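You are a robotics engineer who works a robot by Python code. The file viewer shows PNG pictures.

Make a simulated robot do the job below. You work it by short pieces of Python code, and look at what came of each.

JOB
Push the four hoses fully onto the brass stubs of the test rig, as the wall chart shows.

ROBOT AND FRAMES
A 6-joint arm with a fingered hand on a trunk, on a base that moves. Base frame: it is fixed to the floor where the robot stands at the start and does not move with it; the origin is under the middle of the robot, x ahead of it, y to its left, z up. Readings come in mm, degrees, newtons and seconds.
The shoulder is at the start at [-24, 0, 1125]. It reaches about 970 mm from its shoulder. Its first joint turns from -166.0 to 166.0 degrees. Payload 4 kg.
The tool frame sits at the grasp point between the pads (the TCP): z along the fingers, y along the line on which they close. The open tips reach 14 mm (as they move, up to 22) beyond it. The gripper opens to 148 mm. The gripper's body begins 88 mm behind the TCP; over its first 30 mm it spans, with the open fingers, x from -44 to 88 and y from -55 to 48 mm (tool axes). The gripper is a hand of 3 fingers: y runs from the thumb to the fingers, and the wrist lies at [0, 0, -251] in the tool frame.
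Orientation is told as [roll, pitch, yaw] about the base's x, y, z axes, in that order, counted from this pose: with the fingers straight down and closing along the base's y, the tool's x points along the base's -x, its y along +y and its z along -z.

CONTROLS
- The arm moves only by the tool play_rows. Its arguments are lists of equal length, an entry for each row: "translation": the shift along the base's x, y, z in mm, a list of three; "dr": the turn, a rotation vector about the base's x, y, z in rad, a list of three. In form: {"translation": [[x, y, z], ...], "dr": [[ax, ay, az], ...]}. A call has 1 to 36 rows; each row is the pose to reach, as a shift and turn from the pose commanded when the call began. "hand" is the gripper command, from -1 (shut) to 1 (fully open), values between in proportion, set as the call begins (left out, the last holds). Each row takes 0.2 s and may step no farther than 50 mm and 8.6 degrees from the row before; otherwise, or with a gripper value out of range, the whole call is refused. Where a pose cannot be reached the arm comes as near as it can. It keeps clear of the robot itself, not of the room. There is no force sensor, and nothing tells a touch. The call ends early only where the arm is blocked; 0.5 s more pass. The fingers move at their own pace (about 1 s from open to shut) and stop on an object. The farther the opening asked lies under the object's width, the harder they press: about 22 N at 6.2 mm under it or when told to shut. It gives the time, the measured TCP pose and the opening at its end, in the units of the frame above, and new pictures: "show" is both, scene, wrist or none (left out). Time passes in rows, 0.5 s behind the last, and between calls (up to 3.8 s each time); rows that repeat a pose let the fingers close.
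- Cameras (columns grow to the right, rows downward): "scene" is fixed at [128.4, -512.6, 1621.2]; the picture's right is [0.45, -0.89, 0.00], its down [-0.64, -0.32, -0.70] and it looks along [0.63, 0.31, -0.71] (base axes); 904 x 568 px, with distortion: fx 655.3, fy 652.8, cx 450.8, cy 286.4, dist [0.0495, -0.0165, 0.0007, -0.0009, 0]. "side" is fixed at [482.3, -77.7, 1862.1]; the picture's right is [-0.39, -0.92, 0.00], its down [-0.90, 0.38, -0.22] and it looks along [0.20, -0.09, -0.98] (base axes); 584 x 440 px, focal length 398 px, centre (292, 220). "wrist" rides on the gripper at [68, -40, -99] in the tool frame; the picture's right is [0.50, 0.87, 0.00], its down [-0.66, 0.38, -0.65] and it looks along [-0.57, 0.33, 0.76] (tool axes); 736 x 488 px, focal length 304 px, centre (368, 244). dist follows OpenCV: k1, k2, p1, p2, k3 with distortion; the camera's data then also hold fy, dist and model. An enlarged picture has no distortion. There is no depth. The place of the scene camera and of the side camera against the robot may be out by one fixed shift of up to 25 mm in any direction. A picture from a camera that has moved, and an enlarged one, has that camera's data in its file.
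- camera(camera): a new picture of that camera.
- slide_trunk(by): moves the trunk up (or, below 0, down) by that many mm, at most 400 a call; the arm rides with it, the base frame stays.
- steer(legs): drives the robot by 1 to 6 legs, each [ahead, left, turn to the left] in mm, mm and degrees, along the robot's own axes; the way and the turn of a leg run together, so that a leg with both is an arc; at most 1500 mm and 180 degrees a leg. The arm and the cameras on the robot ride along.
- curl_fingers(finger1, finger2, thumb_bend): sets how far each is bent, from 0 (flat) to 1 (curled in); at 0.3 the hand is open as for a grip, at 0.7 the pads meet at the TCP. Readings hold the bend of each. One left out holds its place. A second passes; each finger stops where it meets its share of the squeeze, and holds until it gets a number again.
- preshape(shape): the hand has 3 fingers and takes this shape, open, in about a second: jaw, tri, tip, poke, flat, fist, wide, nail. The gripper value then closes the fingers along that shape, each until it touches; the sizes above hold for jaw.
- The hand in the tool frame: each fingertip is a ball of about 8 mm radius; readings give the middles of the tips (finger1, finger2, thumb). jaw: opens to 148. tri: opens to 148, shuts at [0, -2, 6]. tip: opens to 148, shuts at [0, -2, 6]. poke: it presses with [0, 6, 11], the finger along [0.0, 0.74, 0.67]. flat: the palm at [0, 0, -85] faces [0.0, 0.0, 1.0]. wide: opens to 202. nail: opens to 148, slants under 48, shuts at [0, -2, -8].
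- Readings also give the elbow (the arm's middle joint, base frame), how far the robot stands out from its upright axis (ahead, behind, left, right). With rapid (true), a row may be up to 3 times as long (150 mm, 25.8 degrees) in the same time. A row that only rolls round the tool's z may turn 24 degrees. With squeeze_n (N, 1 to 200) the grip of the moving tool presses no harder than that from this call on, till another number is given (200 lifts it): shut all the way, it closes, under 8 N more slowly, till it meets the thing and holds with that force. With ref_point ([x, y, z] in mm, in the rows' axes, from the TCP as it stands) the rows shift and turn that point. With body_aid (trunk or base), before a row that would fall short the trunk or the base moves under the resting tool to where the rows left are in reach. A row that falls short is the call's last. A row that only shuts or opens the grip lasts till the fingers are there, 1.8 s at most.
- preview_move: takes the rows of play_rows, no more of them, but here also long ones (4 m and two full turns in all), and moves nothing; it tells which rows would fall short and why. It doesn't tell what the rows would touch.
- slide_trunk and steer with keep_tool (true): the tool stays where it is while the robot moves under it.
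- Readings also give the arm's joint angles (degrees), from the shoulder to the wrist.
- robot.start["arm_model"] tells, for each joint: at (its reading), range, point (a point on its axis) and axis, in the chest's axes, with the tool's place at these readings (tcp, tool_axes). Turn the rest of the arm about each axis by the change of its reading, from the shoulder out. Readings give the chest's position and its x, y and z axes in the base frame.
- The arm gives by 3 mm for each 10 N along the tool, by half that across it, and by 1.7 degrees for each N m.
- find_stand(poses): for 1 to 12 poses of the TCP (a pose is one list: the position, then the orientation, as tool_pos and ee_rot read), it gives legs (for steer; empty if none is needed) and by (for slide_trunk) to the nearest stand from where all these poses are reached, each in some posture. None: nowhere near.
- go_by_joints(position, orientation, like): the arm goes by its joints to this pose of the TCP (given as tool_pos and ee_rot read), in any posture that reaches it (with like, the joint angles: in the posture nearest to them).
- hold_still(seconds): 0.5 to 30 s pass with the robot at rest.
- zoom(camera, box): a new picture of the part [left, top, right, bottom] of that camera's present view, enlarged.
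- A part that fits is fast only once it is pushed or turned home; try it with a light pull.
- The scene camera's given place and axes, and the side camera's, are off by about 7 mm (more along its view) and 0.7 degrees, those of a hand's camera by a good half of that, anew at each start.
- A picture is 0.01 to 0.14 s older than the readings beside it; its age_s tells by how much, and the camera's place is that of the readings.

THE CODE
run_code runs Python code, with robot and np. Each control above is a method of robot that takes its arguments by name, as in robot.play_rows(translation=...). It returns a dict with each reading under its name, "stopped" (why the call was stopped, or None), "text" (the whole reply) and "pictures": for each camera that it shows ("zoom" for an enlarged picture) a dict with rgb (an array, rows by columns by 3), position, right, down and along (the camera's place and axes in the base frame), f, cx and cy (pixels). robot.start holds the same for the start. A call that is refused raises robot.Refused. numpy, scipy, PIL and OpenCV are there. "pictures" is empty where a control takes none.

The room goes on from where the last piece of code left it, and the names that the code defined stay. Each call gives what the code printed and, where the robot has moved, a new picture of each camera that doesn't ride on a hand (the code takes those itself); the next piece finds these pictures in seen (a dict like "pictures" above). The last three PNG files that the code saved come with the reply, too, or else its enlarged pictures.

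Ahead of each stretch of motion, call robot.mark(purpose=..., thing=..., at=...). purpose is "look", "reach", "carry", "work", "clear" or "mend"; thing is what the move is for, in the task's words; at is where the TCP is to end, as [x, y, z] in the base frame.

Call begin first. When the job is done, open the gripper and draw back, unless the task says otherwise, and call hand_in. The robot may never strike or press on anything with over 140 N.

Request:
begin()

```text
The code runs in /workdir/runs/start0.
time: 0.0
tool_pos: [243.2, -245.4, 1123.8]
ee_rot: [0.0, -0.1, 0.0]
gripper_width: 147.9
shape: jaw
bend: [0.3, 0.3, 0.3]
fingertips: [[70.6, 41.1, 6.2], [-70.7, 41.2, 6.1], [-0.9, -81.2, 6.6]]
joint angles: [46.4, -5.4, 0.0, 117.2, 6.2, 63.0, -139.0]
elbow: [25.2, -1.8, 1495.3]
trunk travel left (down, up): [-275.0, 42.0]
robot x, y, heading: [0.1, 1.2, -0.1]
stands out: [326.0, 278.0, 360.0, 336.0]
chest position: [-54.1, -0.4, 1130.1]
chest axes: [[0.9912, 0.0, -0.1322], [0.0, 1.0, 0.0], [0.1322, 0.0, 0.9912]]
at 0 s; pictures: scene, side
```

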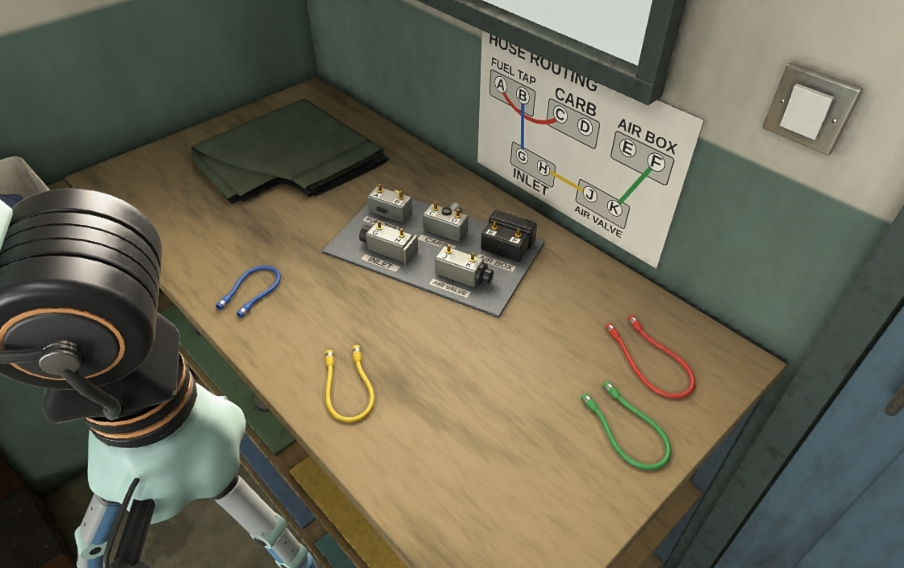

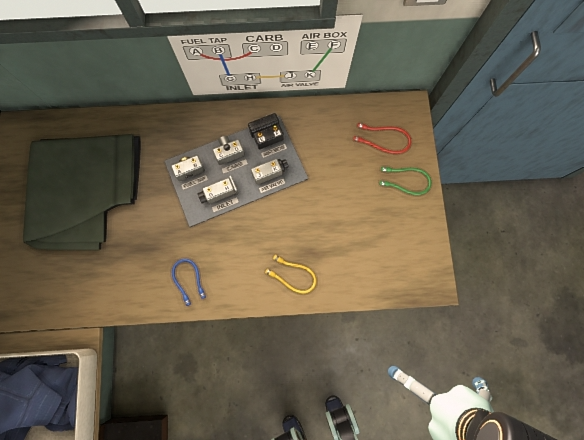

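```python
import json
print({k:(v if k not in('pictures','text') else None) for k,v in robot.start.items()})
for k,p in robot.start['pictures'].items():
    print(k,{a:b for a,b in p.items() if a!='rgb'})
z1=robot.zoom(camera='scene',box=[460,20,720,280])
z2=robot.zoom(camera='scene',box=[315,165,555,325])
z3=robot.zoom(camera='side',box=[155,105,315,235])
print({a:b for a,b in z2['pictures']['zoom'].items() if a!='rgb'}, z2['pictures']['zoom']['rgb'].shape)
```

```text
{'stopped': None, 'text': None, 'time': 0.0, 'tool_pos': [243.2, -245.4, 1123.8], 'ee_rot': [0.0, -0.1, 0.0], 'gripper_width': 147.9, 'shape': 'jaw', 'bend': [0.3, 0.3, 0.3], 'fingertips': [[70.6, 41.1, 6.2], [-70.7, 41.2, 6.1], [-0.9, -81.2, 6.6]], 'joint angles': [46.4, -5.4, 0.0, 117.2, 6.2, 63.0, -139.0], 'elbow': [25.2, -1.8, 1495.3], 'trunk travel left (down, up)': [-275.0, 42.0], 'robot x, y, heading': [0.1, 1.2, -0.1], 'stands out': [326.0, 278.0, 360.0, 336.0], 'chest position': [-54.1, -0.4, 1130.1], 'chest axes': [[0.9912, 0.0, -0.1322], [0.0, 1.0, 0.0], [0.1322, 0.0, 0.9912]], 'pictures': None, 'arm_model': {'at': [46.45, -5.37, 0.0, 117.22, 6.17, 63.01, -138.96], 'range': [[-164.0, 164.0], [-84.0, 118.0], [0.0, 0.0], [2.0, 147.0], [-164.0, 164.0], [-115.0, 115.0], [-172.0, 172.0]], 'point': [[30.0, 0.0, -167.5], [30.0, 0.0, 0.0], [22.8, 7.6, 111.8], [31.9, -2.0, 376.3], [112.4, -86.7, 370.4], [262.7, -244.7, 283.0], [272.0, -244.8, 213.6]], 'axis': [[0.0, 0.0, -1.0], [0.7247, 0.689, 0.0], [0.0, 0.0, 0.0], [0.7247, 0.689, 0.0], [0.6395, -0.6727, -0.3722], [0.7481, 0.6561, 0.0998], [0.1325, -0.0004, -0.9912]], 'slides': [False, False, False, False, False, False, False], 'tcp': [295.9, -244.8, 34.5], 'tool_axes': [[-0.9912, 0.0007, -0.1325], [0.0007, 1.0, -0.0003], [0.1325, -0.0004, -0.9912]]}}
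scene {'position': array([ 128.4, -512.6, 1621.2]), 'right': array([ 0.4486, -0.8937,  0.    ]), 'down': array([-0.6386, -0.3205, -0.6996]), 'along': array([ 0.6253,  0.3138, -0.7145]), 'f': 655.3, 'cx': 450.8, 'cy': 286.4, 'fy': 652.8, 'dist': array([ 0.0495, -0.0165,  0.0007, -0.0009,  0.    ]), 'model': 'radial', 'age_s': 0.084}
wrist {'position': array([ 175.5, -282.7, 1223.9]), 'right': array([-0.499 ,  0.8667, -0.    ]), 'down': array([0.6554, 0.3774, 0.6542]), 'along': array([ 0.5669,  0.3265, -0.7564]), 'f': 304.1, 'cx': 368.0, 'cy': 244.0, 'age_s': 0.028}
side {'position': array([ 482.3,  -77.7, 1862.1]), 'right': array([-0.3874, -0.9219,  0.    ]), 'down': array([-0.8991,  0.3778, -0.2212]), 'along': array([ 0.2039, -0.0857, -0.9752]), 'f': 398.2, 'cx': 292.0, 'cy': 220.0, 'age_s': 0.071}
{'position': array([ 128.4, -512.6, 1621.2]), 'right': array([ 0.4486, -0.8937,  0.    ]), 'down': array([-0.6386, -0.3205, -0.6996]), 'along': array([ 0.6253,  0.3138, -0.7145]), 'f': 2330.3, 'cx': 507.6, 'cy': 432.7, 'age_s': 0.084} (571, 904, 3)
at 0 s; pictures: 002_zoom.png, 003_zoom.png, 004_zoom.png
```

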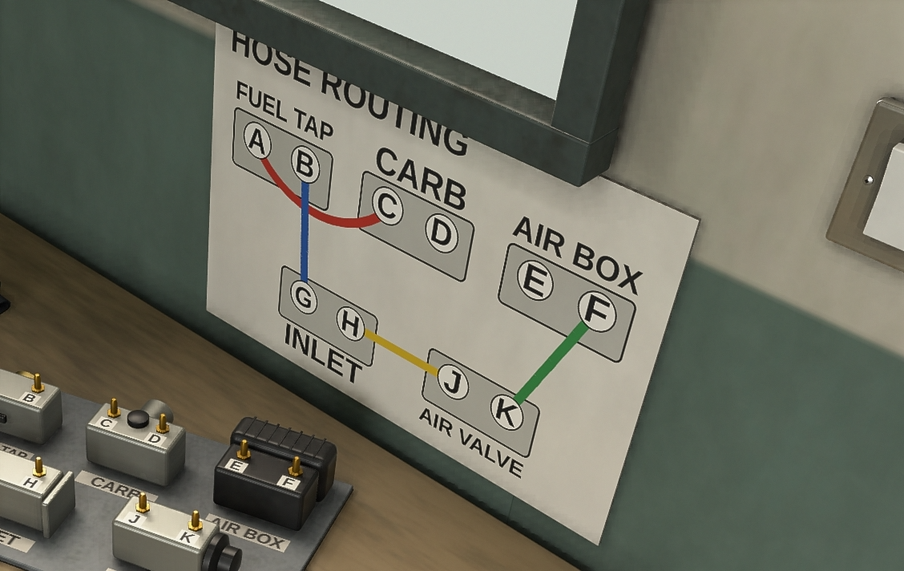

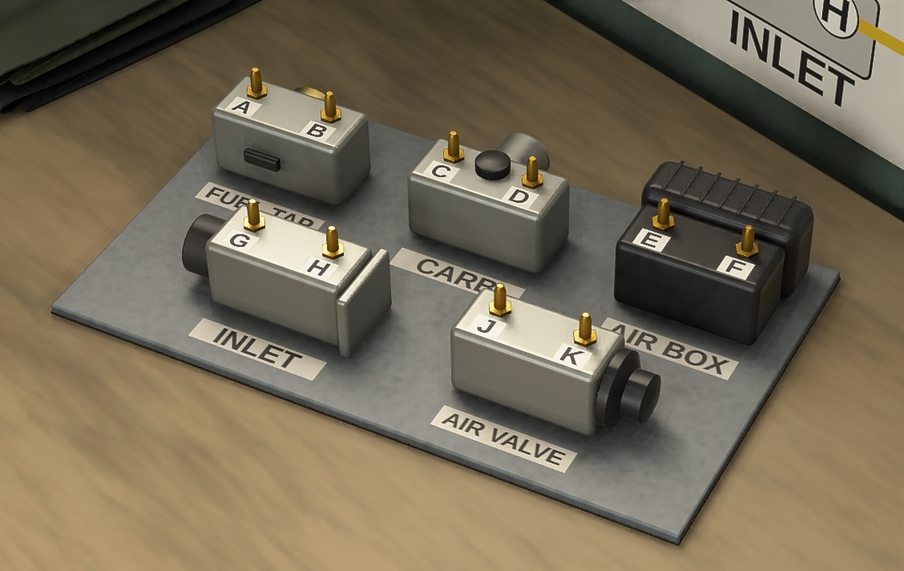

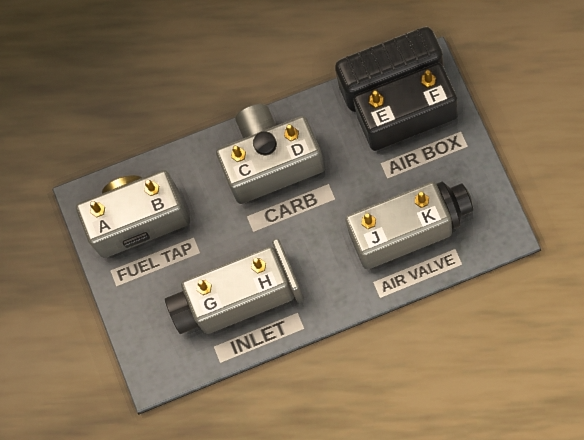

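```python
from PIL import Image
Z={}
Z['s_rig']=z2['pictures']['zoom'];Z['d_rig']=z3['pictures']['zoom']
def zoom(cam,box,name=None,save=True):
    p=robot.zoom(camera=cam,box=box)['pictures']['zoom']
    if name: Z[name]=p
    return p
zoom('scene',[185,245,335,340],'s_blue')
zoom('scene',[275,335,425,430],'s_yel')
zoom('scene',[530,300,760,480],'s_rg')
```

```text
at 0 s; pictures: 005_zoom.png, 006_zoom.png, 007_zoom.png
```

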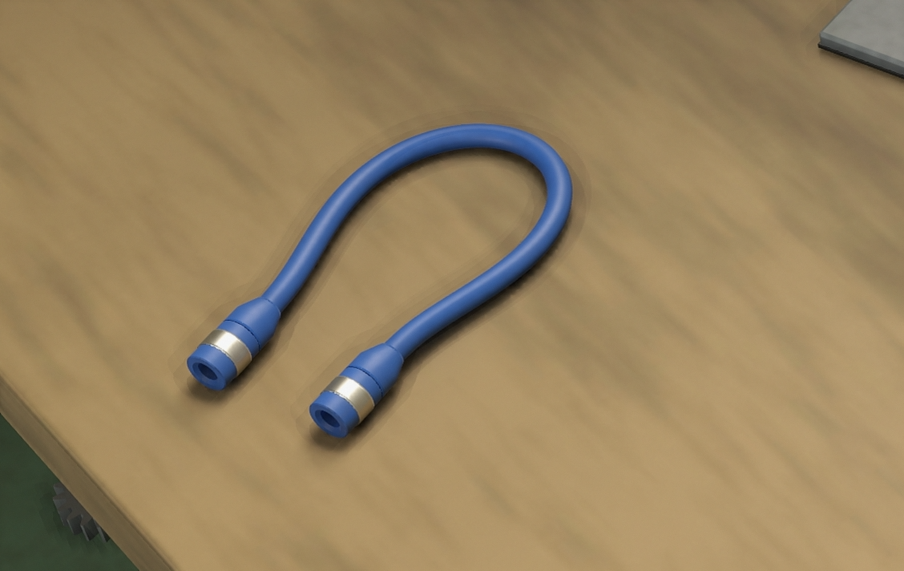

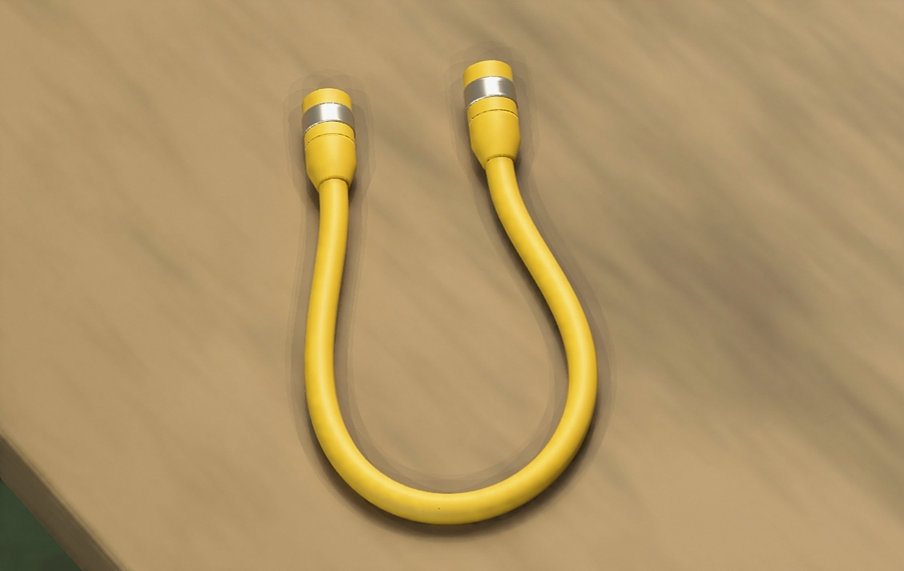

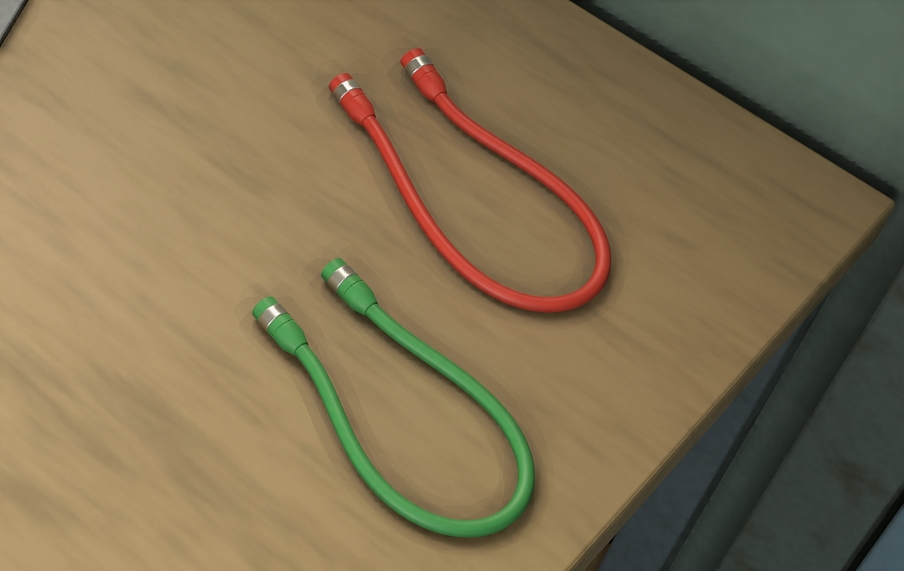

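```python
zoom('side',[140,245,238,319],'d_blue')
zoom('side',[245,238,343,312],'d_yel')
zoom('side',[335,112,450,205],'d_rg')
```

```text
at 0 s; pictures: 008_zoom.png, 009_zoom.png, 010_zoom.png
```

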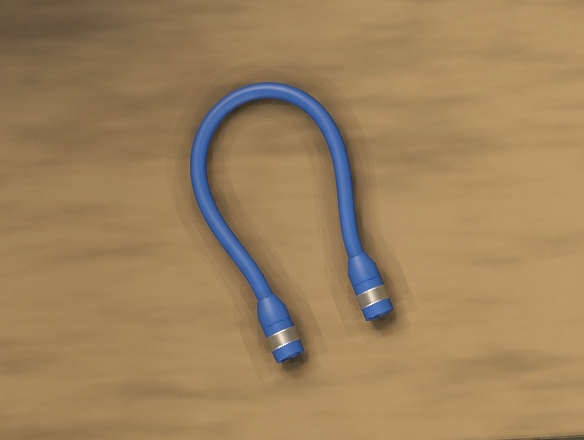

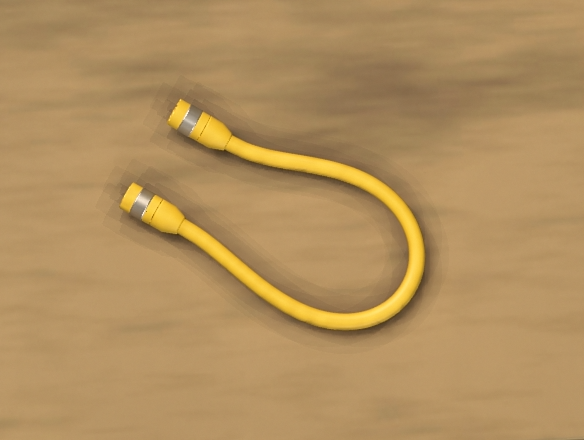

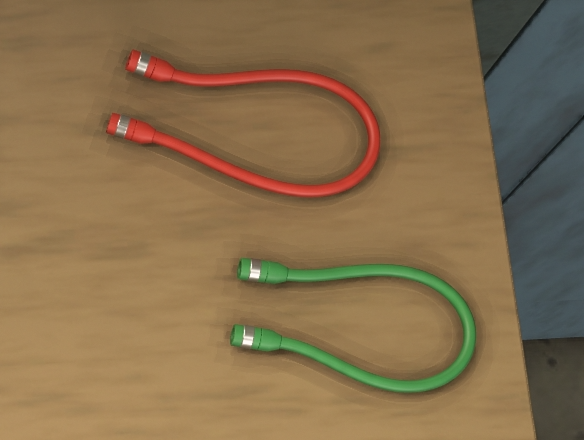

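```python
np.set_printoptions(precision=1,suppress=True,linewidth=160)
def ray(p,uv):
    d=np.array(p['along'])+np.array(p['right'])*(uv[0]-p['cx'])/p['f']+np.array(p['down'])*(uv[1]-p['cy'])/p.get('fy',p['f'])
    return np.array(p['position'],float),d/np.linalg.norm(d)
def tri(obs):
    A=np.zeros((3,3));b=np.zeros(3);rs=[ray(p,uv) for p,uv in obs]
    for o,d in rs:
        M=np.eye(3)-np.outer(d,d);A+=M;b+=M@o
    x=np.linalg.solve(A,b)
    return x,[round(float(np.linalg.norm(np.cross(x-o,d))),1) for o,d in rs]
def onz(p,uv,z):
    o,d=ray(p,uv);return o+d*(z-o[2])/d[2]
def proj(p,X):
    v=np.array(X,float)-p['position'];z=v@p['along']
    return np.array([p['cx']+p['f']*(v@p['right'])/z,p['cy']+p.get('fy',p['f'])*(v@p['down'])/z]).T
S_tip={'A':(255,70),'B':(329,93),'C':(453,133),'D':(532,158),'E':(663,200),'F':(748,227),'G':(252,201),'H':(331,228),'J':(500,285),'K':(586,314)}
D_tip={'A':(94,204),'B':(149,183),'C':(236,148),'D':(290,127),'E':(376,94),'F':(430,72),'G':(202,283),'H':(257,261),'J':(368,215),'K':(422,194)}
ST={}
for k in S_tip:
    ST[k],e=tri([(Z['s_rig'],S_tip[k]),(Z['d_rig'],D_tip[k])]);print(k,ST[k],e)
for a,b in [((52,310),(138,412)),((679,541),(541,250)),((839,273),(443,38))]:
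    print('plate',tri([(Z['s_rig'],a),(Z['d_rig'],b)]))
H={'b1':('blue',(208,370),(291,359),(272,303),(264,297)),'b2':('blue',(329,417),(379,317),(396,350),(355,256)),
'y1':('yel',(326,97),(128,195),(333,184),(182,228)),'y2':('yel',(487,70),(175,112),(500,160),(230,143)),
'r1':('rg',(338,80),(110,123),(369,120),(154,136)),'r2':('rg',(411,55),(130,60),(440,96),(174,75)),
'g1':('rg',(262,305),(233,335),(301,349),(281,343)),'g2':('rg',(331,266),(240,269),(371,310),(288,275))}
HE={}
for k,(n,a,b,c,d) in H.items():
    m,e=tri([(Z['s_'+n],a),(Z['d_'+n],b)]);t,e2=tri([(Z['s_'+n],c),(Z['d_'+n],d)])
    HE[k]=(m,t)
    print(k,m,e,t,e2,np.linalg.norm(m-t).round(1),np.degrees(np.arctan2(*(m-t)[[1,0]])).round(1))
```

```text
A [943.1  51.3 885.1] [7.7, 7.7]
B [942.5   6.5 885.9] [7.6, 7.6]
C [943.9 -65.1 884.2] [7.2, 7.2]
D [ 943.7 -109.9  884.5] [7.0, 7.0]
E [ 943.2 -181.8  884.7] [6.7, 6.7]
F [ 943.3 -227.4  885. ] [6.0, 6.0]
G [850.4  -3.2 886.7] [7.3, 7.3]
H [850.6 -47.6 886.3] [7.1, 7.1]
J [ 852.2 -138.7  885. ] [6.4, 6.4]
K [ 852.  -183.5  885. ] [6.5, 6.5]
plate (array([792.9,  84.8, 826. ]), [7.1, 7.1])
plate (array([ 792.5, -260.2,  825.3]), [6.4, 6.4])
plate (array([ 996.7, -259.1,  824.9]), [7.1, 7.1])
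b1 [600.4 152.1 835.9] [8.1, 8.1] [629.4 154.6 833.9] [7.9, 7.9] 29.2 -175.0
b2 [602.3 112.  834.9] [7.8, 7.8] [630.7 112.9 833.5] [8.0, 8.0] 28.5 -178.4
y1 [603.8 -59.7 835.4] [6.4, 6.4] [582.  -76.1 834.1] [6.7, 6.7] 27.3 36.8
y2 [629.2 -92.2 836.2] [6.4, 6.4] [ 607.8 -109.2  833.3] [6.5, 6.5] 27.5 38.5
r1 [ 851.6 -423.8  828.9] [5.6, 5.6] [ 834.7 -445.1  827. ] [5.7, 5.7] 27.2 51.6
r2 [ 883.6 -451.8  829.6] [5.9, 5.9] [ 865.2 -472.4  827.7] [5.7, 5.7] 27.6 48.2
g1 [ 704.8 -433.7  828.6] [5.2, 5.2] [ 689.7 -457.   828.9] [5.2, 5.2] 27.8 57.1
g2 [ 739.6 -455.1  828.8] [5.5, 5.5] [ 725.3 -479.2  827.7] [5.0, 5.0] 28.0 59.4
at 0 s; pictures: none, as the robot has not moved
```

```python
def save(p,name,scale=1):
    im=Image.fromarray(np.array(p['rgb']).astype(np.uint8))
    if scale!=1: im=im.resize((int(im.width*scale),int(im.height*scale)),Image.LANCZOS)
    im.save(name)
w0=robot.camera(camera='wrist')['pictures']['wrist']
save(w0,'w0.png',1.5)
save(zoom('side',[370,340,510,440],'d_hand'),'dh.png',1.5)
save(zoom('scene',[0,330,380,568],'s_hand'),'sh.png')
print(robot.start['text'])
```

```text
time: 0.0
tool_pos: [243.2, -245.4, 1123.8]
ee_rot: [0.0, -0.1, 0.0]
gripper_width: 147.9
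shape: jaw
bend: [0.3, 0.3, 0.3]
fingertips: [[70.6, 41.1, 6.2], [-70.7, 41.2, 6.1], [-0.9, -81.2, 6.6]]
joint angles: [46.4, -5.4, 0.0, 117.2, 6.2, 63.0, -139.0]
elbow: [25.2, -1.8, 1495.3]
trunk travel left (down, up): [-275.0, 42.0]
robot x, y, heading: [0.1, 1.2, -0.1]
stands out: [326.0, 278.0, 360.0, 336.0]
chest position: [-54.1, -0.4, 1130.1]
chest axes: [[0.9912, 0.0, -0.1322], [0.0, 1.0, 0.0], [0.1322, 0.0, 0.9912]]
at 0 s; pictures: w0.png, dh.png, sh.png
```

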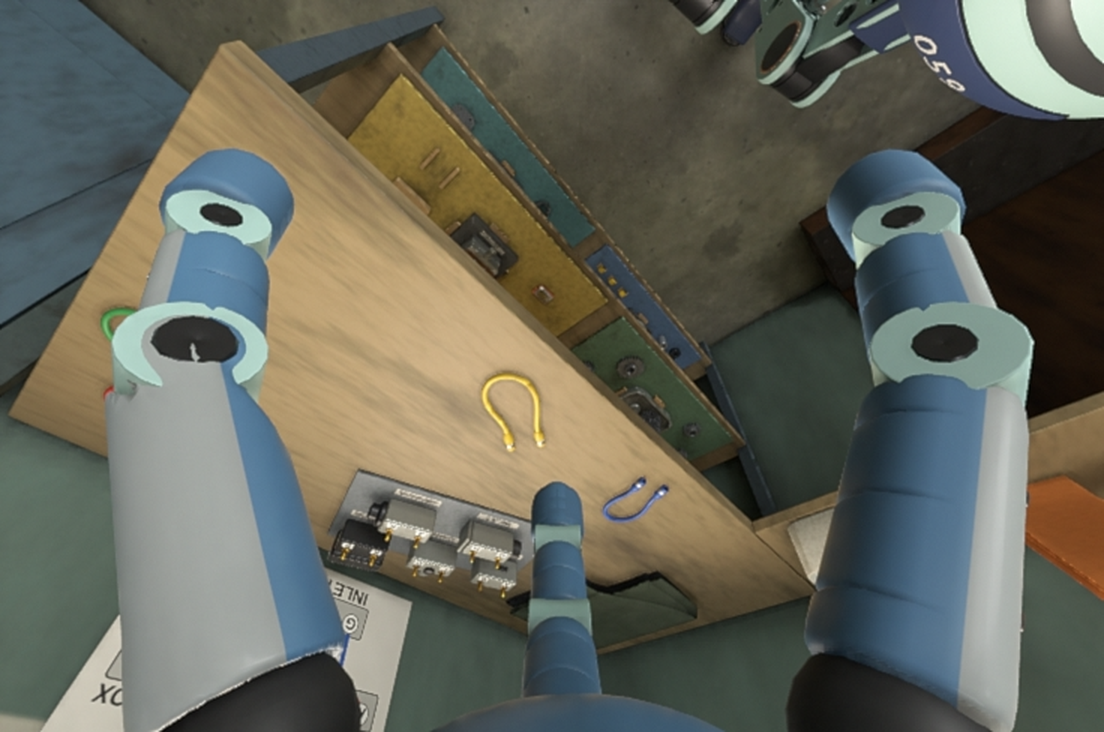

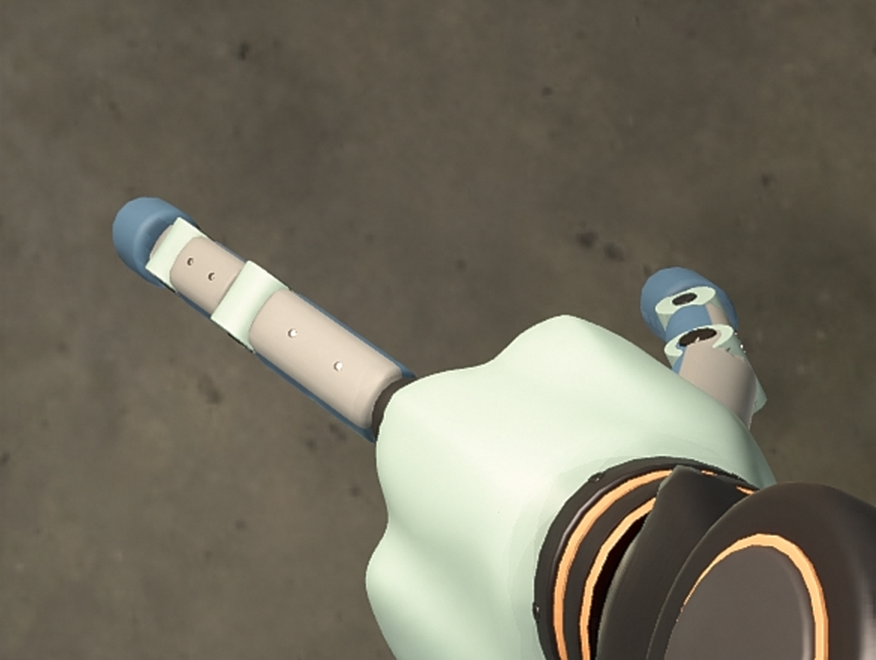

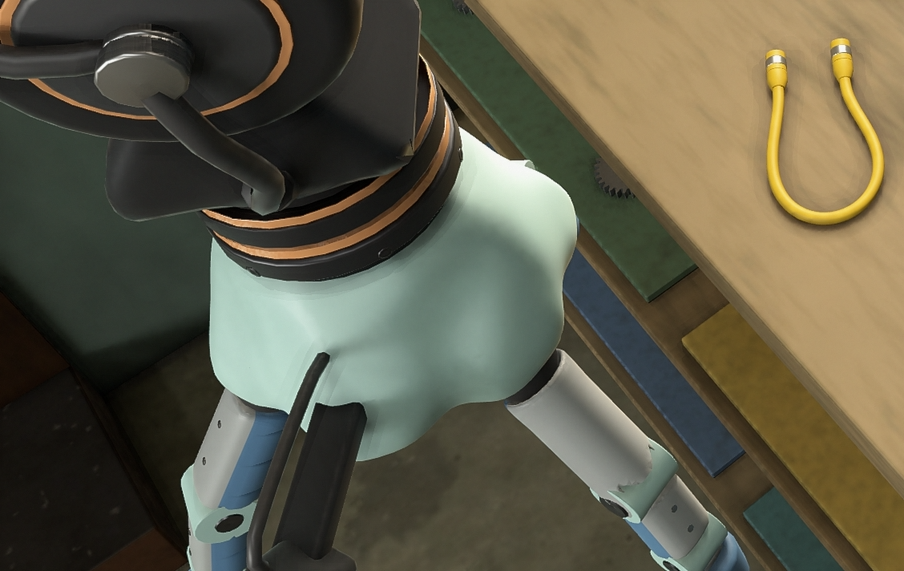

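```python
import cv2
from scipy.spatial.transform import Rotation as Rot
from scipy.optimize import least_squares
sc=robot.start['pictures']['scene'];sd=robot.start['pictures']['side']
for n,uv in dict(fr=(457,304),fl=(0,332),br=(428,91),bl=(0,113)).items(): print(n,onz(sd,uv,822))
for n,uv in dict(br=(786,363),bl=(317,78),fl=(65,180),f2=(410,566),r2=(608,566)).items(): print('scene',n,onz(sc,uv,822))
for n,uv in dict(wheel1=(333,397),wheel2=(290,416),door0=(440,185),door1=(584,177)).items(): print(n,onz(sd,uv,60 if 'wh' in n else 0))
for n,uv in dict(bench=(102,328),bask=(97,350),bask2=(95,440)).items(): print(n,onz(sd,uv,600),onz(sd,uv,800))
# chart corners, window frame
print('chart',tri([(sc,(658,267)),(sd,(346,87))]),tri([(sc,(703,120)),(sd,(362,15))]),tri([(sc,(477,161)),(sd,(192,95))]))
print('frame',tri([(sc,(648,104)),(sd,(335,27))]))
print('fingertips side', [proj(Z['d_hand'],np.array([243.2,-245.4,1123.8])+np.array([-1,1,-1])*np.array(t))*1.5 for t in robot.start['fingertips']])
AM=robot.start['arm_model']
R0=np.diag([-1.,1,-1])
def rpy2R(r): return Rot.from_euler('xyz',r,degrees=True).as_matrix()@R0
def R2rpy(R): return Rot.from_matrix(R@R0.T).as_euler('xyz',degrees=True)
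print(rpy2R(robot.start['ee_rot']))
save(robot.camera(camera='side')['pictures']['side'],'sd.png',2)
```

```text
fr [ 333.4 -472.6  822. ]
fl [718.  620.7 822. ]
br [ 900.  -679.7  822. ]
bl [1310.9  477.5  822. ]
scene br [ 910.8 -694.1  822. ]
scene bl [1328.6  461.4  822. ]
scene fl [747.7 674.9 822. ]
scene f2 [ 383.6 -329.6  822. ]
scene r2 [ 490.4 -542.4  822. ]
wheel1 [ 86.7 -99.   60. ]
wheel2 [88.8 96.7 60. ]
door0 [ 753.  -976.9    0. ]
door1 [  515.4 -1648.6     0. ]
bench [659. 479. 600.] [631.  390.8 800. ]
bask [602.9 511.6 600. ] [583.8 418.3 800. ]
bask2 [365.9 588.3 600. ] [384.4 482.8 800. ]
chart (array([ 994.8, -462.4,  850. ]), [7.1, 7.1]) (array([ 996.8, -460.8, 1130.4]), [7.4, 7.4]) (array([1145.1,  -53.2,  844.1]), [8.6, 8.6])
frame (array([ 979.9, -386.6, 1146. ]), [5.4, 5.4])
fingertips side [array([387.2, 745.3]), array([156.9, 235. ]), array([658.4, 298.7])]
[[-1.  0.  0.]
 [ 0.  1.  0.]
 [-0.  0. -1.]]
at 0 s; pictures: sd.png
```

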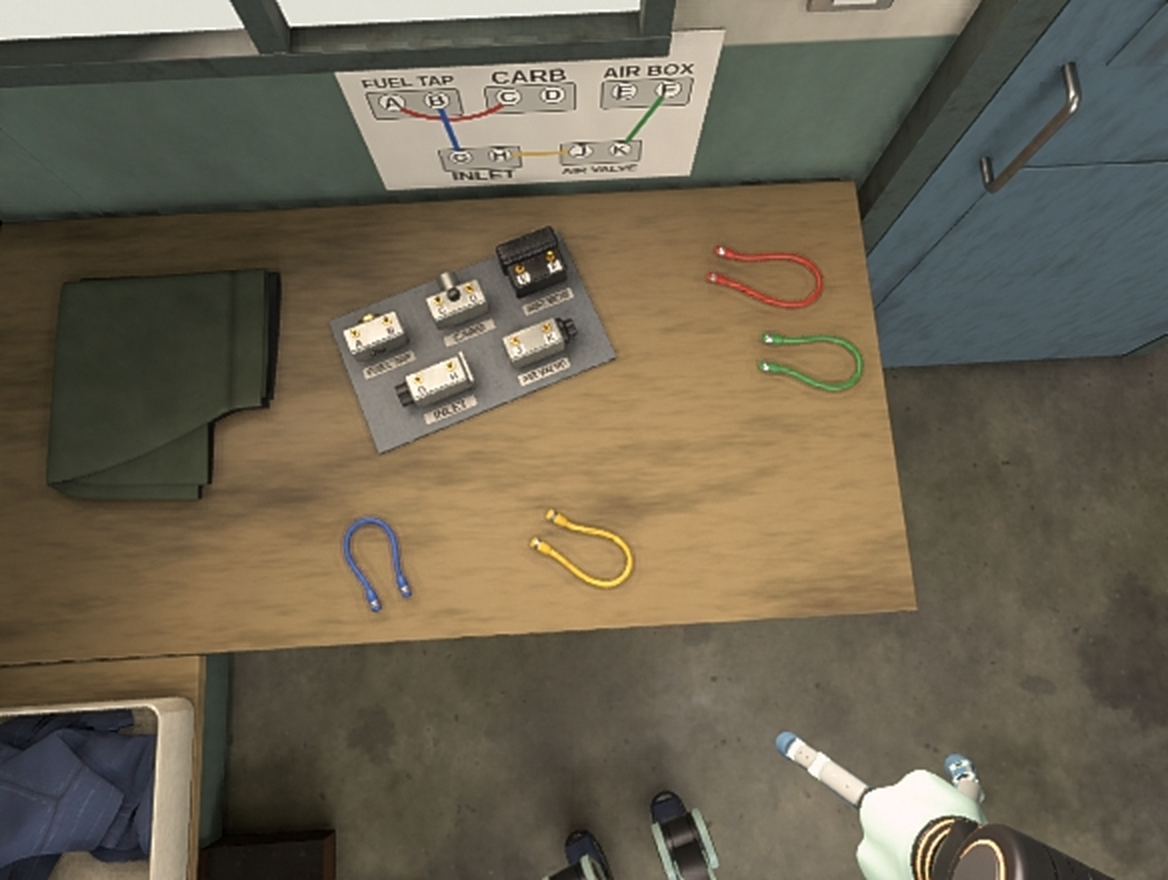

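```python
AT=np.array(AM['at']);PT=np.array(AM['point']);AX=np.array(AM['axis']);RNG=np.array(AM['range'])
TCP0=np.array(AM['tcp']);TA0=np.array(AM['tool_axes']).T
IDX=[0,1,3,4,5,6]
def rotm(a,t):
    K=np.array([[0,-a[2],a[1]],[a[2],0,-a[0]],[-a[1],a[0],0]]);return np.eye(3)+np.sin(t)*K+(1-np.cos(t))*K@K
AXn=[a/np.linalg.norm(a) if np.linalg.norm(a)>0 else a for a in AX]
def fk(q,ch):
    R=ch[1].copy();t=ch[0].copy();pts=[];axs=[]
    for i in IDX:
        pts.append(R@PT[i]+t);axs.append(R@AXn[i])
        Ri=rotm(AXn[i],np.radians(q[i]-AT[i]));t=t+R@(PT[i]-Ri@PT[i]);R=R@Ri
    return R@TCP0+t,R@TA0,np.array(pts),np.array(axs)
def ik(p,R,ch,q0,it=60):
    q=np.array(q0,float)
    for _ in range(it):
        pp,RR,pts,axs=fk(q,ch)
        e=np.r_[p-pp,200*Rot.from_matrix(R@RR.T).as_rotvec()]
        if np.linalg.norm(e)<0.2:break
        J=np.vstack([np.cross(axs,pp-pts).T,200*axs.T])
        dq=np.degrees(J.T@np.linalg.solve(J@J.T+25*np.eye(6),e));dq*=min(1,25/np.abs(dq).max())
        q[IDX]+=dq;q=np.clip(q,RNG[:,0],RNG[:,1])
    return q,np.linalg.norm(e)
CH0=(np.array(robot.start['chest position']),np.array(robot.start['chest axes']).T)
def chest_at(x,y,h,dz=0):
    Rz=rotm([0,0,1],np.radians(h));return (Rz@CH0[0]+[x,y,dz],Rz@CH0[1])
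print(fk(AT,CH0)[:3])
def unit(v): v=np.array(v,float);return v/np.linalg.norm(v)
def dirv(a): return np.array([np.cos(np.radians(a)),np.sin(np.radians(a)),0])
UP=np.array([0,0,1.])
def graspR(m,u,al,top='thumb'):
    a=np.radians(al);z=np.cos(a)*m-np.sin(a)*u;y=-(np.sin(a)*m+np.cos(a)*u);R=np.c_[np.cross(y,z),y,z]
    if top=='f1': R=R@rotm([0,0,1],np.radians(-120))
    return R
def allik(p,R,ch):
    out=[]
    az=-np.degrees(np.arctan2(*(ch[1].T@(p-200*R[:,2]-ch[0]))[[1,0]]))
    for q4,q5 in [(0,60),(120,-60),(-120,-60),(90,60),(-90,60),(0,-40)]:
        for q6 in (-120,0,120):
            q,e=ik(p,R,ch,[az,30,0,80,q4,q5,q6],40)
            if e<1 and not any(np.abs(q-o).max()<3 for o in out): out.append(q)
    return out
for stand in [(230,-100,-20),(260,0,-20)]:
  ch=chest_at(*stand);print('STAND',stand)
  for k,(m,t) in HE.items():
    if k[1]=='2':continue
    d=m-t;d[2]=0;d=unit(d)
    for top in('thumb','f1'):
        print(k,top,[list(q.round().astype(int)[IDX]) for q in allik((m+t)/2,graspR(d,UP,35,top),ch)].__repr__().replace('np.int64',''))
```

```text
(array([ 243.8, -245.2, 1125.2]), array([[-1.,  0.,  0.],
       [ 0.,  1., -0.],
       [-0., -0., -1.]]), array([[ -46.5,   -0.4,  960.1],
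       [ -24.4,   -0.4, 1126.1],
       [  27.3,   -2.4, 1498.9],
       [ 106.3,  -87.1, 1482.4],
       [ 243.7, -245.1, 1375.9],
       [ 243.7, -245.2, 1305.9]]))
STAND (230, -100, -20)
b1 thumb [[(-42), (72), (51), (11), (104), (17)]]
b1 f1 [[(-42), (72), (51), (11), (104), (-103)]]
y1 thumb [[(4), (46), (146), (129), (67), (-19)], [(4), (46), (146), (-51), (-67), (161)]]
y1 f1 [[(4), (46), (146), (129), (67), (-139)], [(4), (46), (146), (-51), (-67), (41)]]
r1 thumb []
r1 f1 []
g1 thumb [[(33), (69), (58), (55), (81), (42)], [(33), (69), (58), (-125), (-81), (-138)]]
g1 f1 [[(33), (69), (58), (55), (81), (-78)], [(33), (69), (58), (-125), (-81), (102)]]
STAND (260, 0, -20)
b1 thumb [[(-35), (62), (74), (5), (92), (9)]]
b1 f1 [[(-35), (62), (73), (5), (92), (-111)]]
y1 thumb [[(25), (46), (141), (106), (61), (-15)], [(25), (46), (141), (-74), (-61), (165)]]
y1 f1 [[(25), (46), (141), (106), (61), (-135)], [(25), (46), (141), (-74), (-61), (45)]]
r1 thumb []
r1 f1 []
g1 thumb []
g1 f1 []
at 0 s; pictures: none, as the robot has not moved
```

```python
def pose(p,R): return [float(x) for x in np.r_[p,R2rpy(R)]]
DOWN=-UP
mb=dirv(183)
P=[pose([617,112,832],graspR(mb,UP,33)),pose(ST['B']+[0,0,10],graspR(DOWN,dirv(250),33)),pose(ST['G']+[0,0,10],graspR(DOWN,dirv(230),33))]
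print(robot.find_stand(poses=P)['text'])
P=[pose([843,-434,830],graspR(dirv(51),UP,33)),pose([697,-445,830],graspR(dirv(57),UP,33)),pose(ST['F']+[0,0,10],graspR(DOWN,dirv(230),33)),pose(ST['A']+[0,0,10],graspR(DOWN,dirv(180),33))]
print(robot.find_stand(poses=P)['text'])
save(zoom('wrist',[400,0,736,223]),'a.png')
save(zoom('side',[180,330,400,440]),'b.png',1.5)
for uv in [(505,45),(540,70),(600,65),(650,78),(700,78),(735,76)]:
    print(uv,[onz(w0,uv,z) for z in (100,400,700,900)])
```

```text
legs: None
by: None
legs: None
by: None
(505, 45) [array([ 93.1, 163.2, 100. ]), array([115.1,  44.2, 400. ]), array([137.1, -74.8, 700. ]), array([ 151.8, -154.2,  900. ])]
(540, 70) [array([ 85.7, 314.4, 100. ]), array([109.7, 155. , 400. ]), array([133.6,  -4.3, 700. ]), array([ 149.6, -110.6,  900. ])]
(600, 65) [array([-21. , 471.1, 100. ]), array([ 31.5, 269.9, 400. ]), array([ 83.9,  68.7, 700. ]), array([118.9, -65.5, 900. ])]
(650, 78) [array([-80.5, 650.1, 100. ]), array([-12.1, 401.1, 400. ]), array([ 56.2, 152.1, 700. ]), array([101.7, -13.9, 900. ])]
(700, 78) [array([-163.3,  794. ,  100. ]), array([-72.8, 506.6, 400. ]), array([ 17.6, 219.2, 700. ]), array([ 77.9,  27.6, 900. ])]
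(735, 76) [array([-224.1,  887.6,  100. ]), array([-117.4,  575.2,  400. ]), array([-10.7, 262.8, 700. ]), array([ 60.4,  54.6, 900. ])]
at 0 s; pictures: scene, side, a.png, b.png
```

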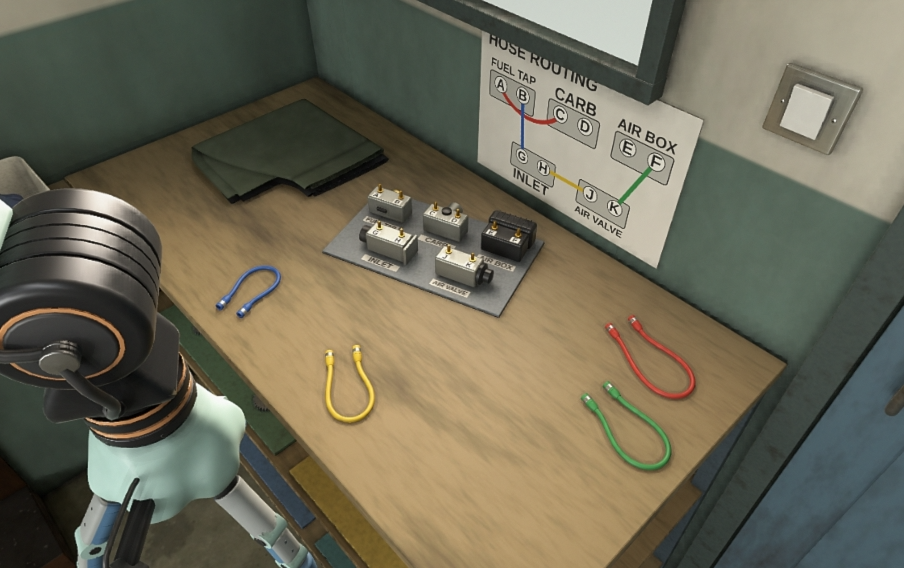

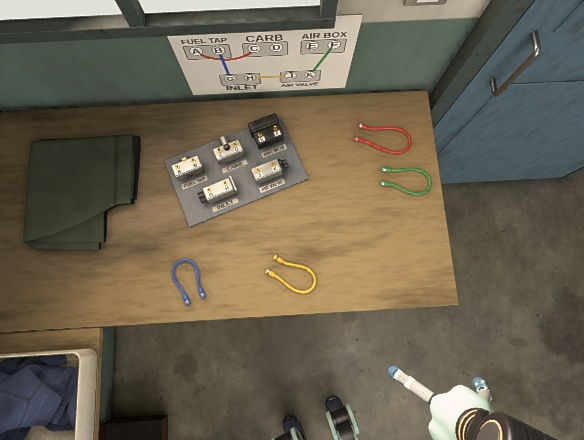

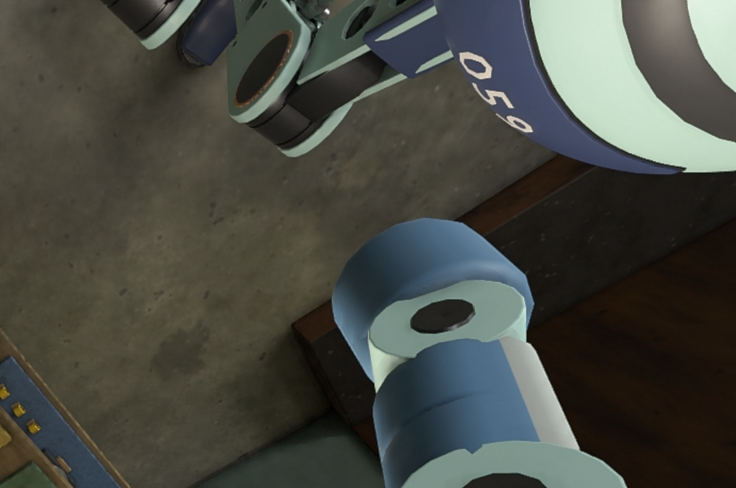

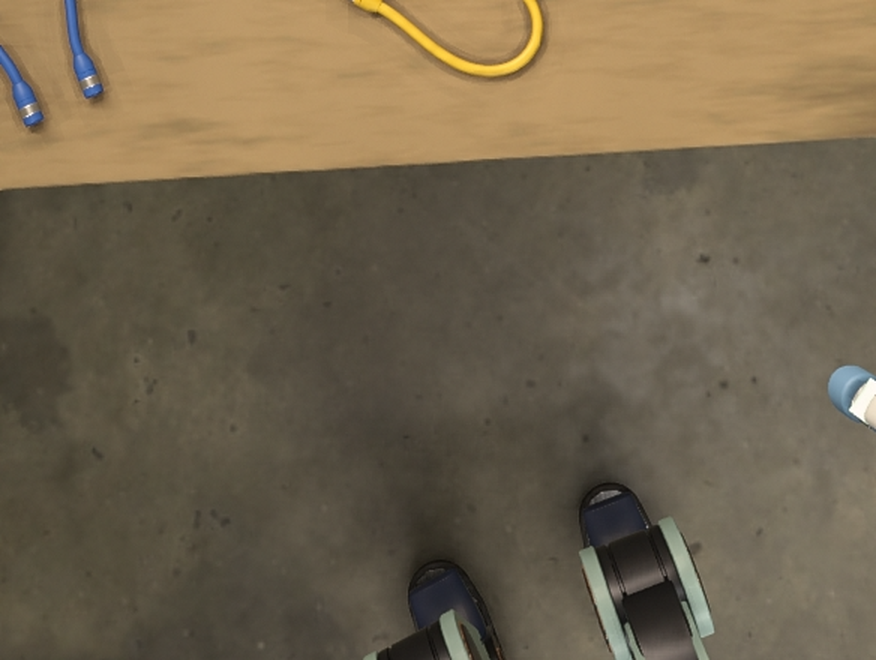

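```python
print('knee',onz(Z['d_rig'] if False else sd,(338,407),400),onz(sd,(338,407),500))
T={'blue':pose([617,112,832],graspR(mb,UP,33)),
'B180':pose(ST['B']+[0,0,10],graspR(DOWN,dirv(180),33)),
'B250':pose(ST['B']+[0,0,10],graspR(DOWN,dirv(250),33)),
'B120':pose(ST['B']+[0,0,10],graspR(DOWN,dirv(120),33)),
'Bv':pose(ST['B']+[0,0,10],R0),
'A180':pose(ST['A']+[0,0,10],graspR(DOWN,dirv(180),33)),
'F200':pose(ST['F']+[0,0,10],graspR(DOWN,dirv(200),33)),
'red':pose([843,-434,830],graspR(dirv(51),UP,33)),
'green':pose([697,-445,830],graspR(dirv(57),UP,33)),
'yel':pose([593,-68,830],graspR(dirv(37),UP,33))}
for k,v in T.items():
    r=robot.find_stand(poses=[v]);print(k,r['legs'],r['by'])
```

```text
knee [125.8 -97.7 400. ] [150.2 -96.4 500. ]
blue [[225.0, 75.0, 0.0]] -200.0
B180 [[225.0, 75.0, 0.0]] 0.0
B250 None None
B120 [[225.0, 75.0, 0.0]] 0.0
Bv None None
A180 [[225.0, 75.0, 0.0]] 0.0
F200 [[150.0, -150.0, 0.0], [0.0, 0.0, 60.0]] 0.0
red [[225.0, -750.0, 0.0]] 0.0
green [[75.0, -375.0, 0.0]] -200.0
yel [] 0.0
at 0 s; pictures: scene, side
```

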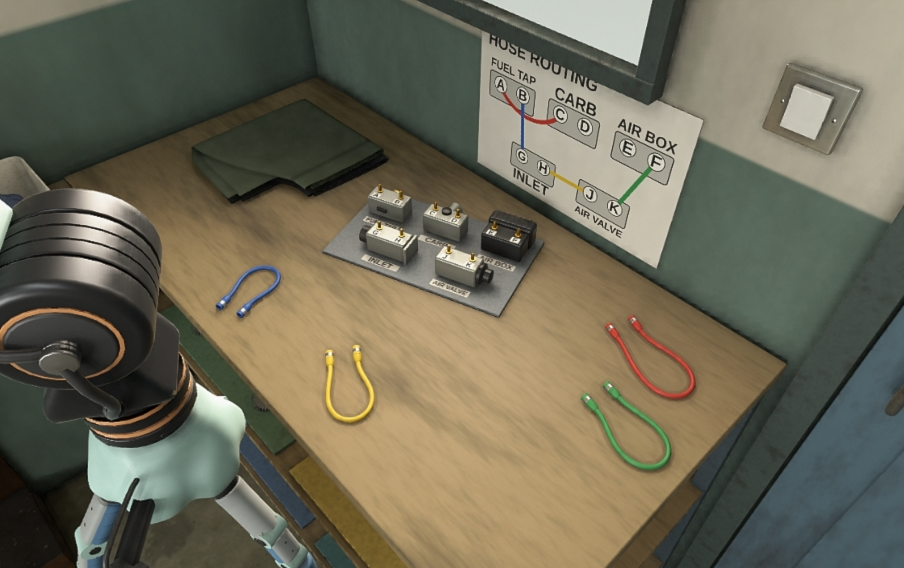

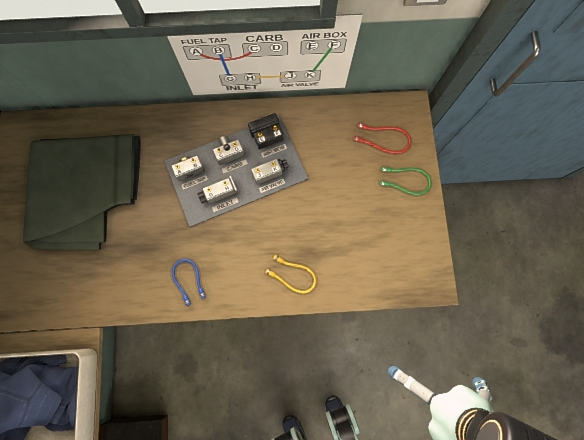

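```python
LOG=[]
def upd(r):
    global S,Pn,Rn,CH
    S=r;Pn=np.array(r['tool_pos']);Rn=rpy2R(r['ee_rot']);CH=(np.array(r['chest position']),np.array(r['chest axes']).T);LOG.append({k:v for k,v in r.items() if k not in('pictures','text')})
    return r
def brief(r=None):
    r=r or S
    print('t',r['time'],'stop',r['stopped'],'pos',r['tool_pos'],'rot',r['ee_rot'],'w',r['gripper_width'],'bend',r['bend'],'\n tips',r['fingertips'],'q',r['joint angles'],'base',r['robot x, y, heading'])
upd(robot.start)
robot.mark(purpose='reach',thing='blue hose',at=[435,-280,1124])
r=upd(robot.steer(legs=[[277,75,-19.4]]));print(r['text'])
w1=robot.camera(camera='wrist')['pictures']['wrist'];save(w1,'w.png',1.5)
```

```text
time: 2.5
tool_pos: [429.0, -283.9, 1124.8]
ee_rot: [0.0, -0.1, -19.0]
gripper_width: 147.9
shape: jaw
bend: [0.3, 0.3, 0.3]
fingertips: [[70.6, 41.1, 6.2], [-70.7, 41.2, 6.1], [-0.9, -81.2, 6.6]]
joint angles: [46.4, -5.4, 0.0, 117.2, 6.2, 63.0, -139.0]
elbow: [300.4, 18.8, 1496.9]
trunk travel left (down, up): [-275.0, 42.0]
robot x, y, heading: [275.9, 26.4, -19.0]
stands out: [326.0, 278.0, 360.0, 336.0]
chest position: [227.0, 44.5, 1129.7]
chest axes: [[0.9372, -0.3228, -0.1319], [0.3257, 0.9455, 0.0001], [0.1247, -0.0431, 0.9913]]
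at 3 s; pictures: scene, side, w.png
```

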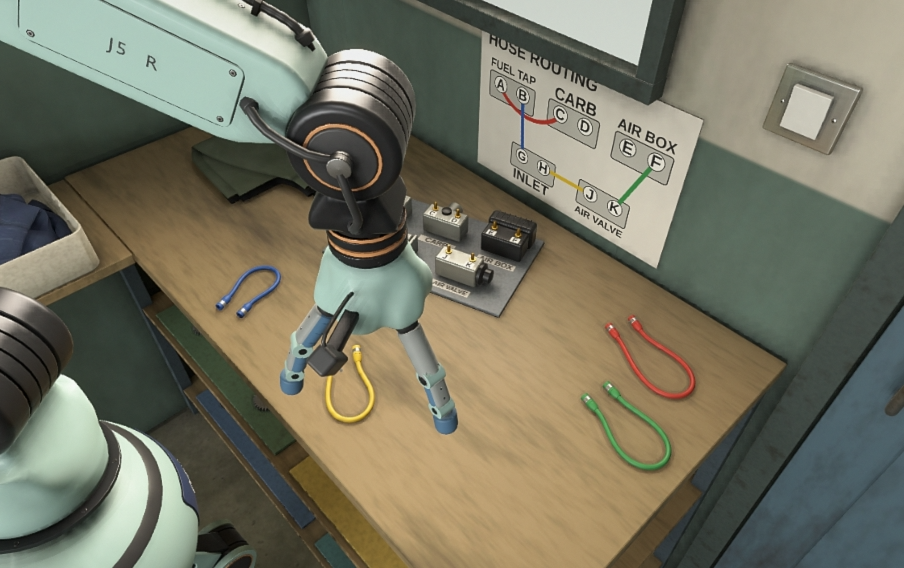

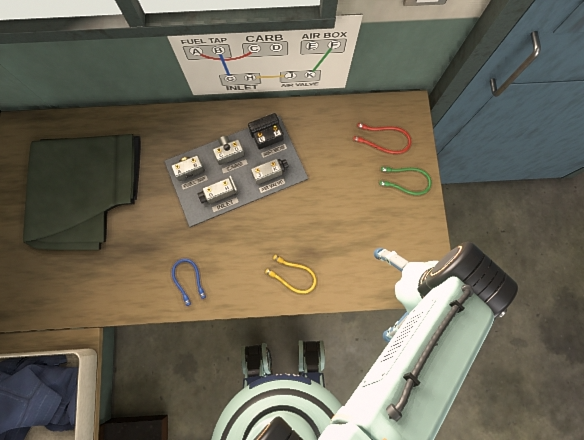

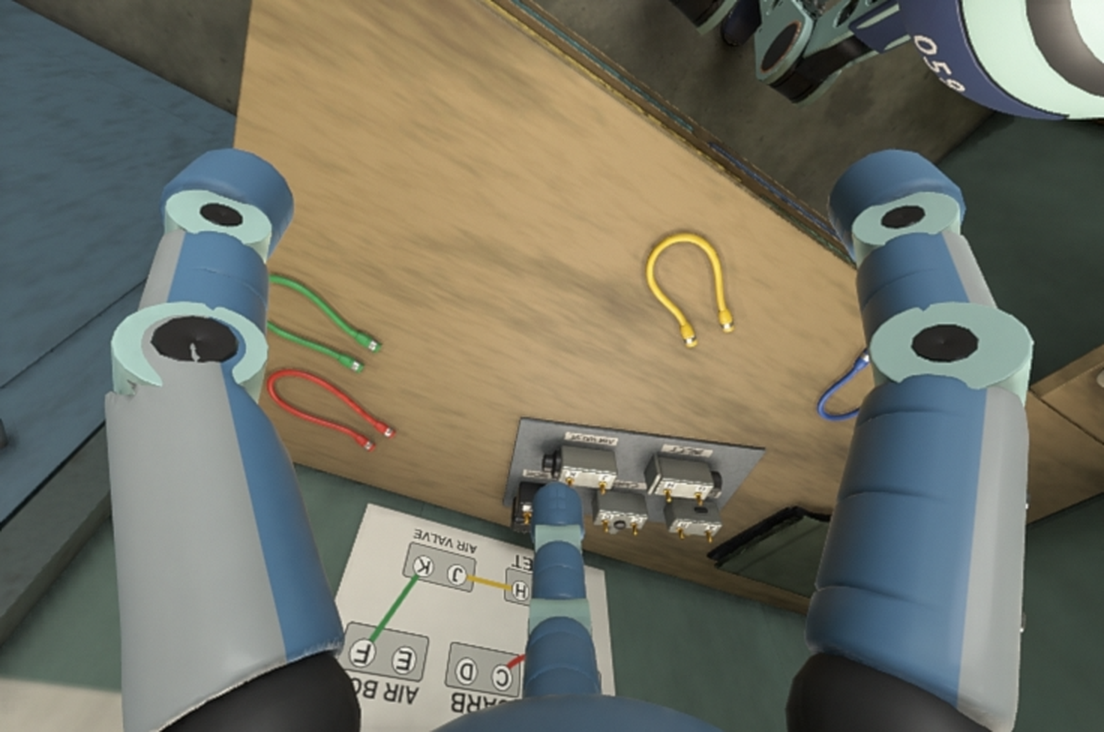

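```python
def zoomat(cam,X,half,name=None):
    p={'scene':sc,'side':sd}.get(cam) or wcam()
    uv=proj(p,X);W,Hh={'scene':(904,568),'side':(584,440),'wrist':(736,488)}[cam]
    if cam=='scene':
        x=(uv[0]-p['cx'])/p['f'];y=(uv[1]-p['cy'])/p['fy'];r2=x*x+y*y;k=1+.0495*r2-.0165*r2*r2;uv=np.array([p['cx']+p['f']*x*k,p['cy']+p['fy']*y*k])
    hw=half;hh=half*Hh/W
    l=min(max(uv[0]-hw,0),W-2*hw);t=min(max(uv[1]-hh,0),Hh-2*hh)
    q=zoom(cam,[int(l),int(t),int(l+2*hw),int(t+2*hh)],name);q['P']=Pn.copy();q['R']=Rn.copy();q['cam']=cam;q['tips']=np.array(S['fingertips']);return q
WC=R0.T@(w0['position']-np.array(robot.start['tool_pos']))
R00=rpy2R(robot.start['ee_rot'])
WP=R00.T@(w0['position']-np.array(robot.start['tool_pos']));WR=R00.T@np.c_[w0['right'],w0['down'],w0['along']]
def wcam():
    M=Rn@WR;return dict(position=Pn+Rn@WP,right=M[:,0],down=M[:,1],along=M[:,2],f=304.1,cx=368.,cy=244.)
print(WP,np.round(WR,3).tolist())
a=zoomat('scene',Pn+[0,0,10],130,'s_h1');save(a,'a.png')
print([proj(a,Pn+Rn@t) for t in a['tips']])
b=zoomat('side',Pn+[0,20,0],75,'d_h1');save(b,'b.png',1.5)
print([proj(b,Pn+Rn@t)*1.5 for t in a['tips']])
c=zoomat('wrist',[890,-90,860],100,'w1_rig');save(c,'c.png',1.5)
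print({k:proj(c,v)*1.5 for k,v in ST.items()})
```

```text
[  67.5  -37.3 -100.2] [[0.499, -0.657, -0.566], [0.867, 0.377, 0.326], [-0.001, -0.653, 0.757]]
[array([152.1, 386.3]), array([552.5, 106.7]), array([666.7, 510. ])]
[array([391.4, 552. ]), array([338.5,  95.9]), array([749.4, 290.4])]
{'A': array([863.2, 539.6]), 'B': array([759.5, 530. ]), 'C': array([586.8, 510.8]), 'D': array([477.9, 500.1]), 'E': array([299.1, 481.8]), 'F': array([183. , 471.3]), 'G': array([827.7, 405.4]), 'H': array([711.8, 391.9]), 'J': array([466.8, 364.2]), 'K': array([344.2, 350.3])}
at 3 s; pictures: a.png, b.png, c.png
```

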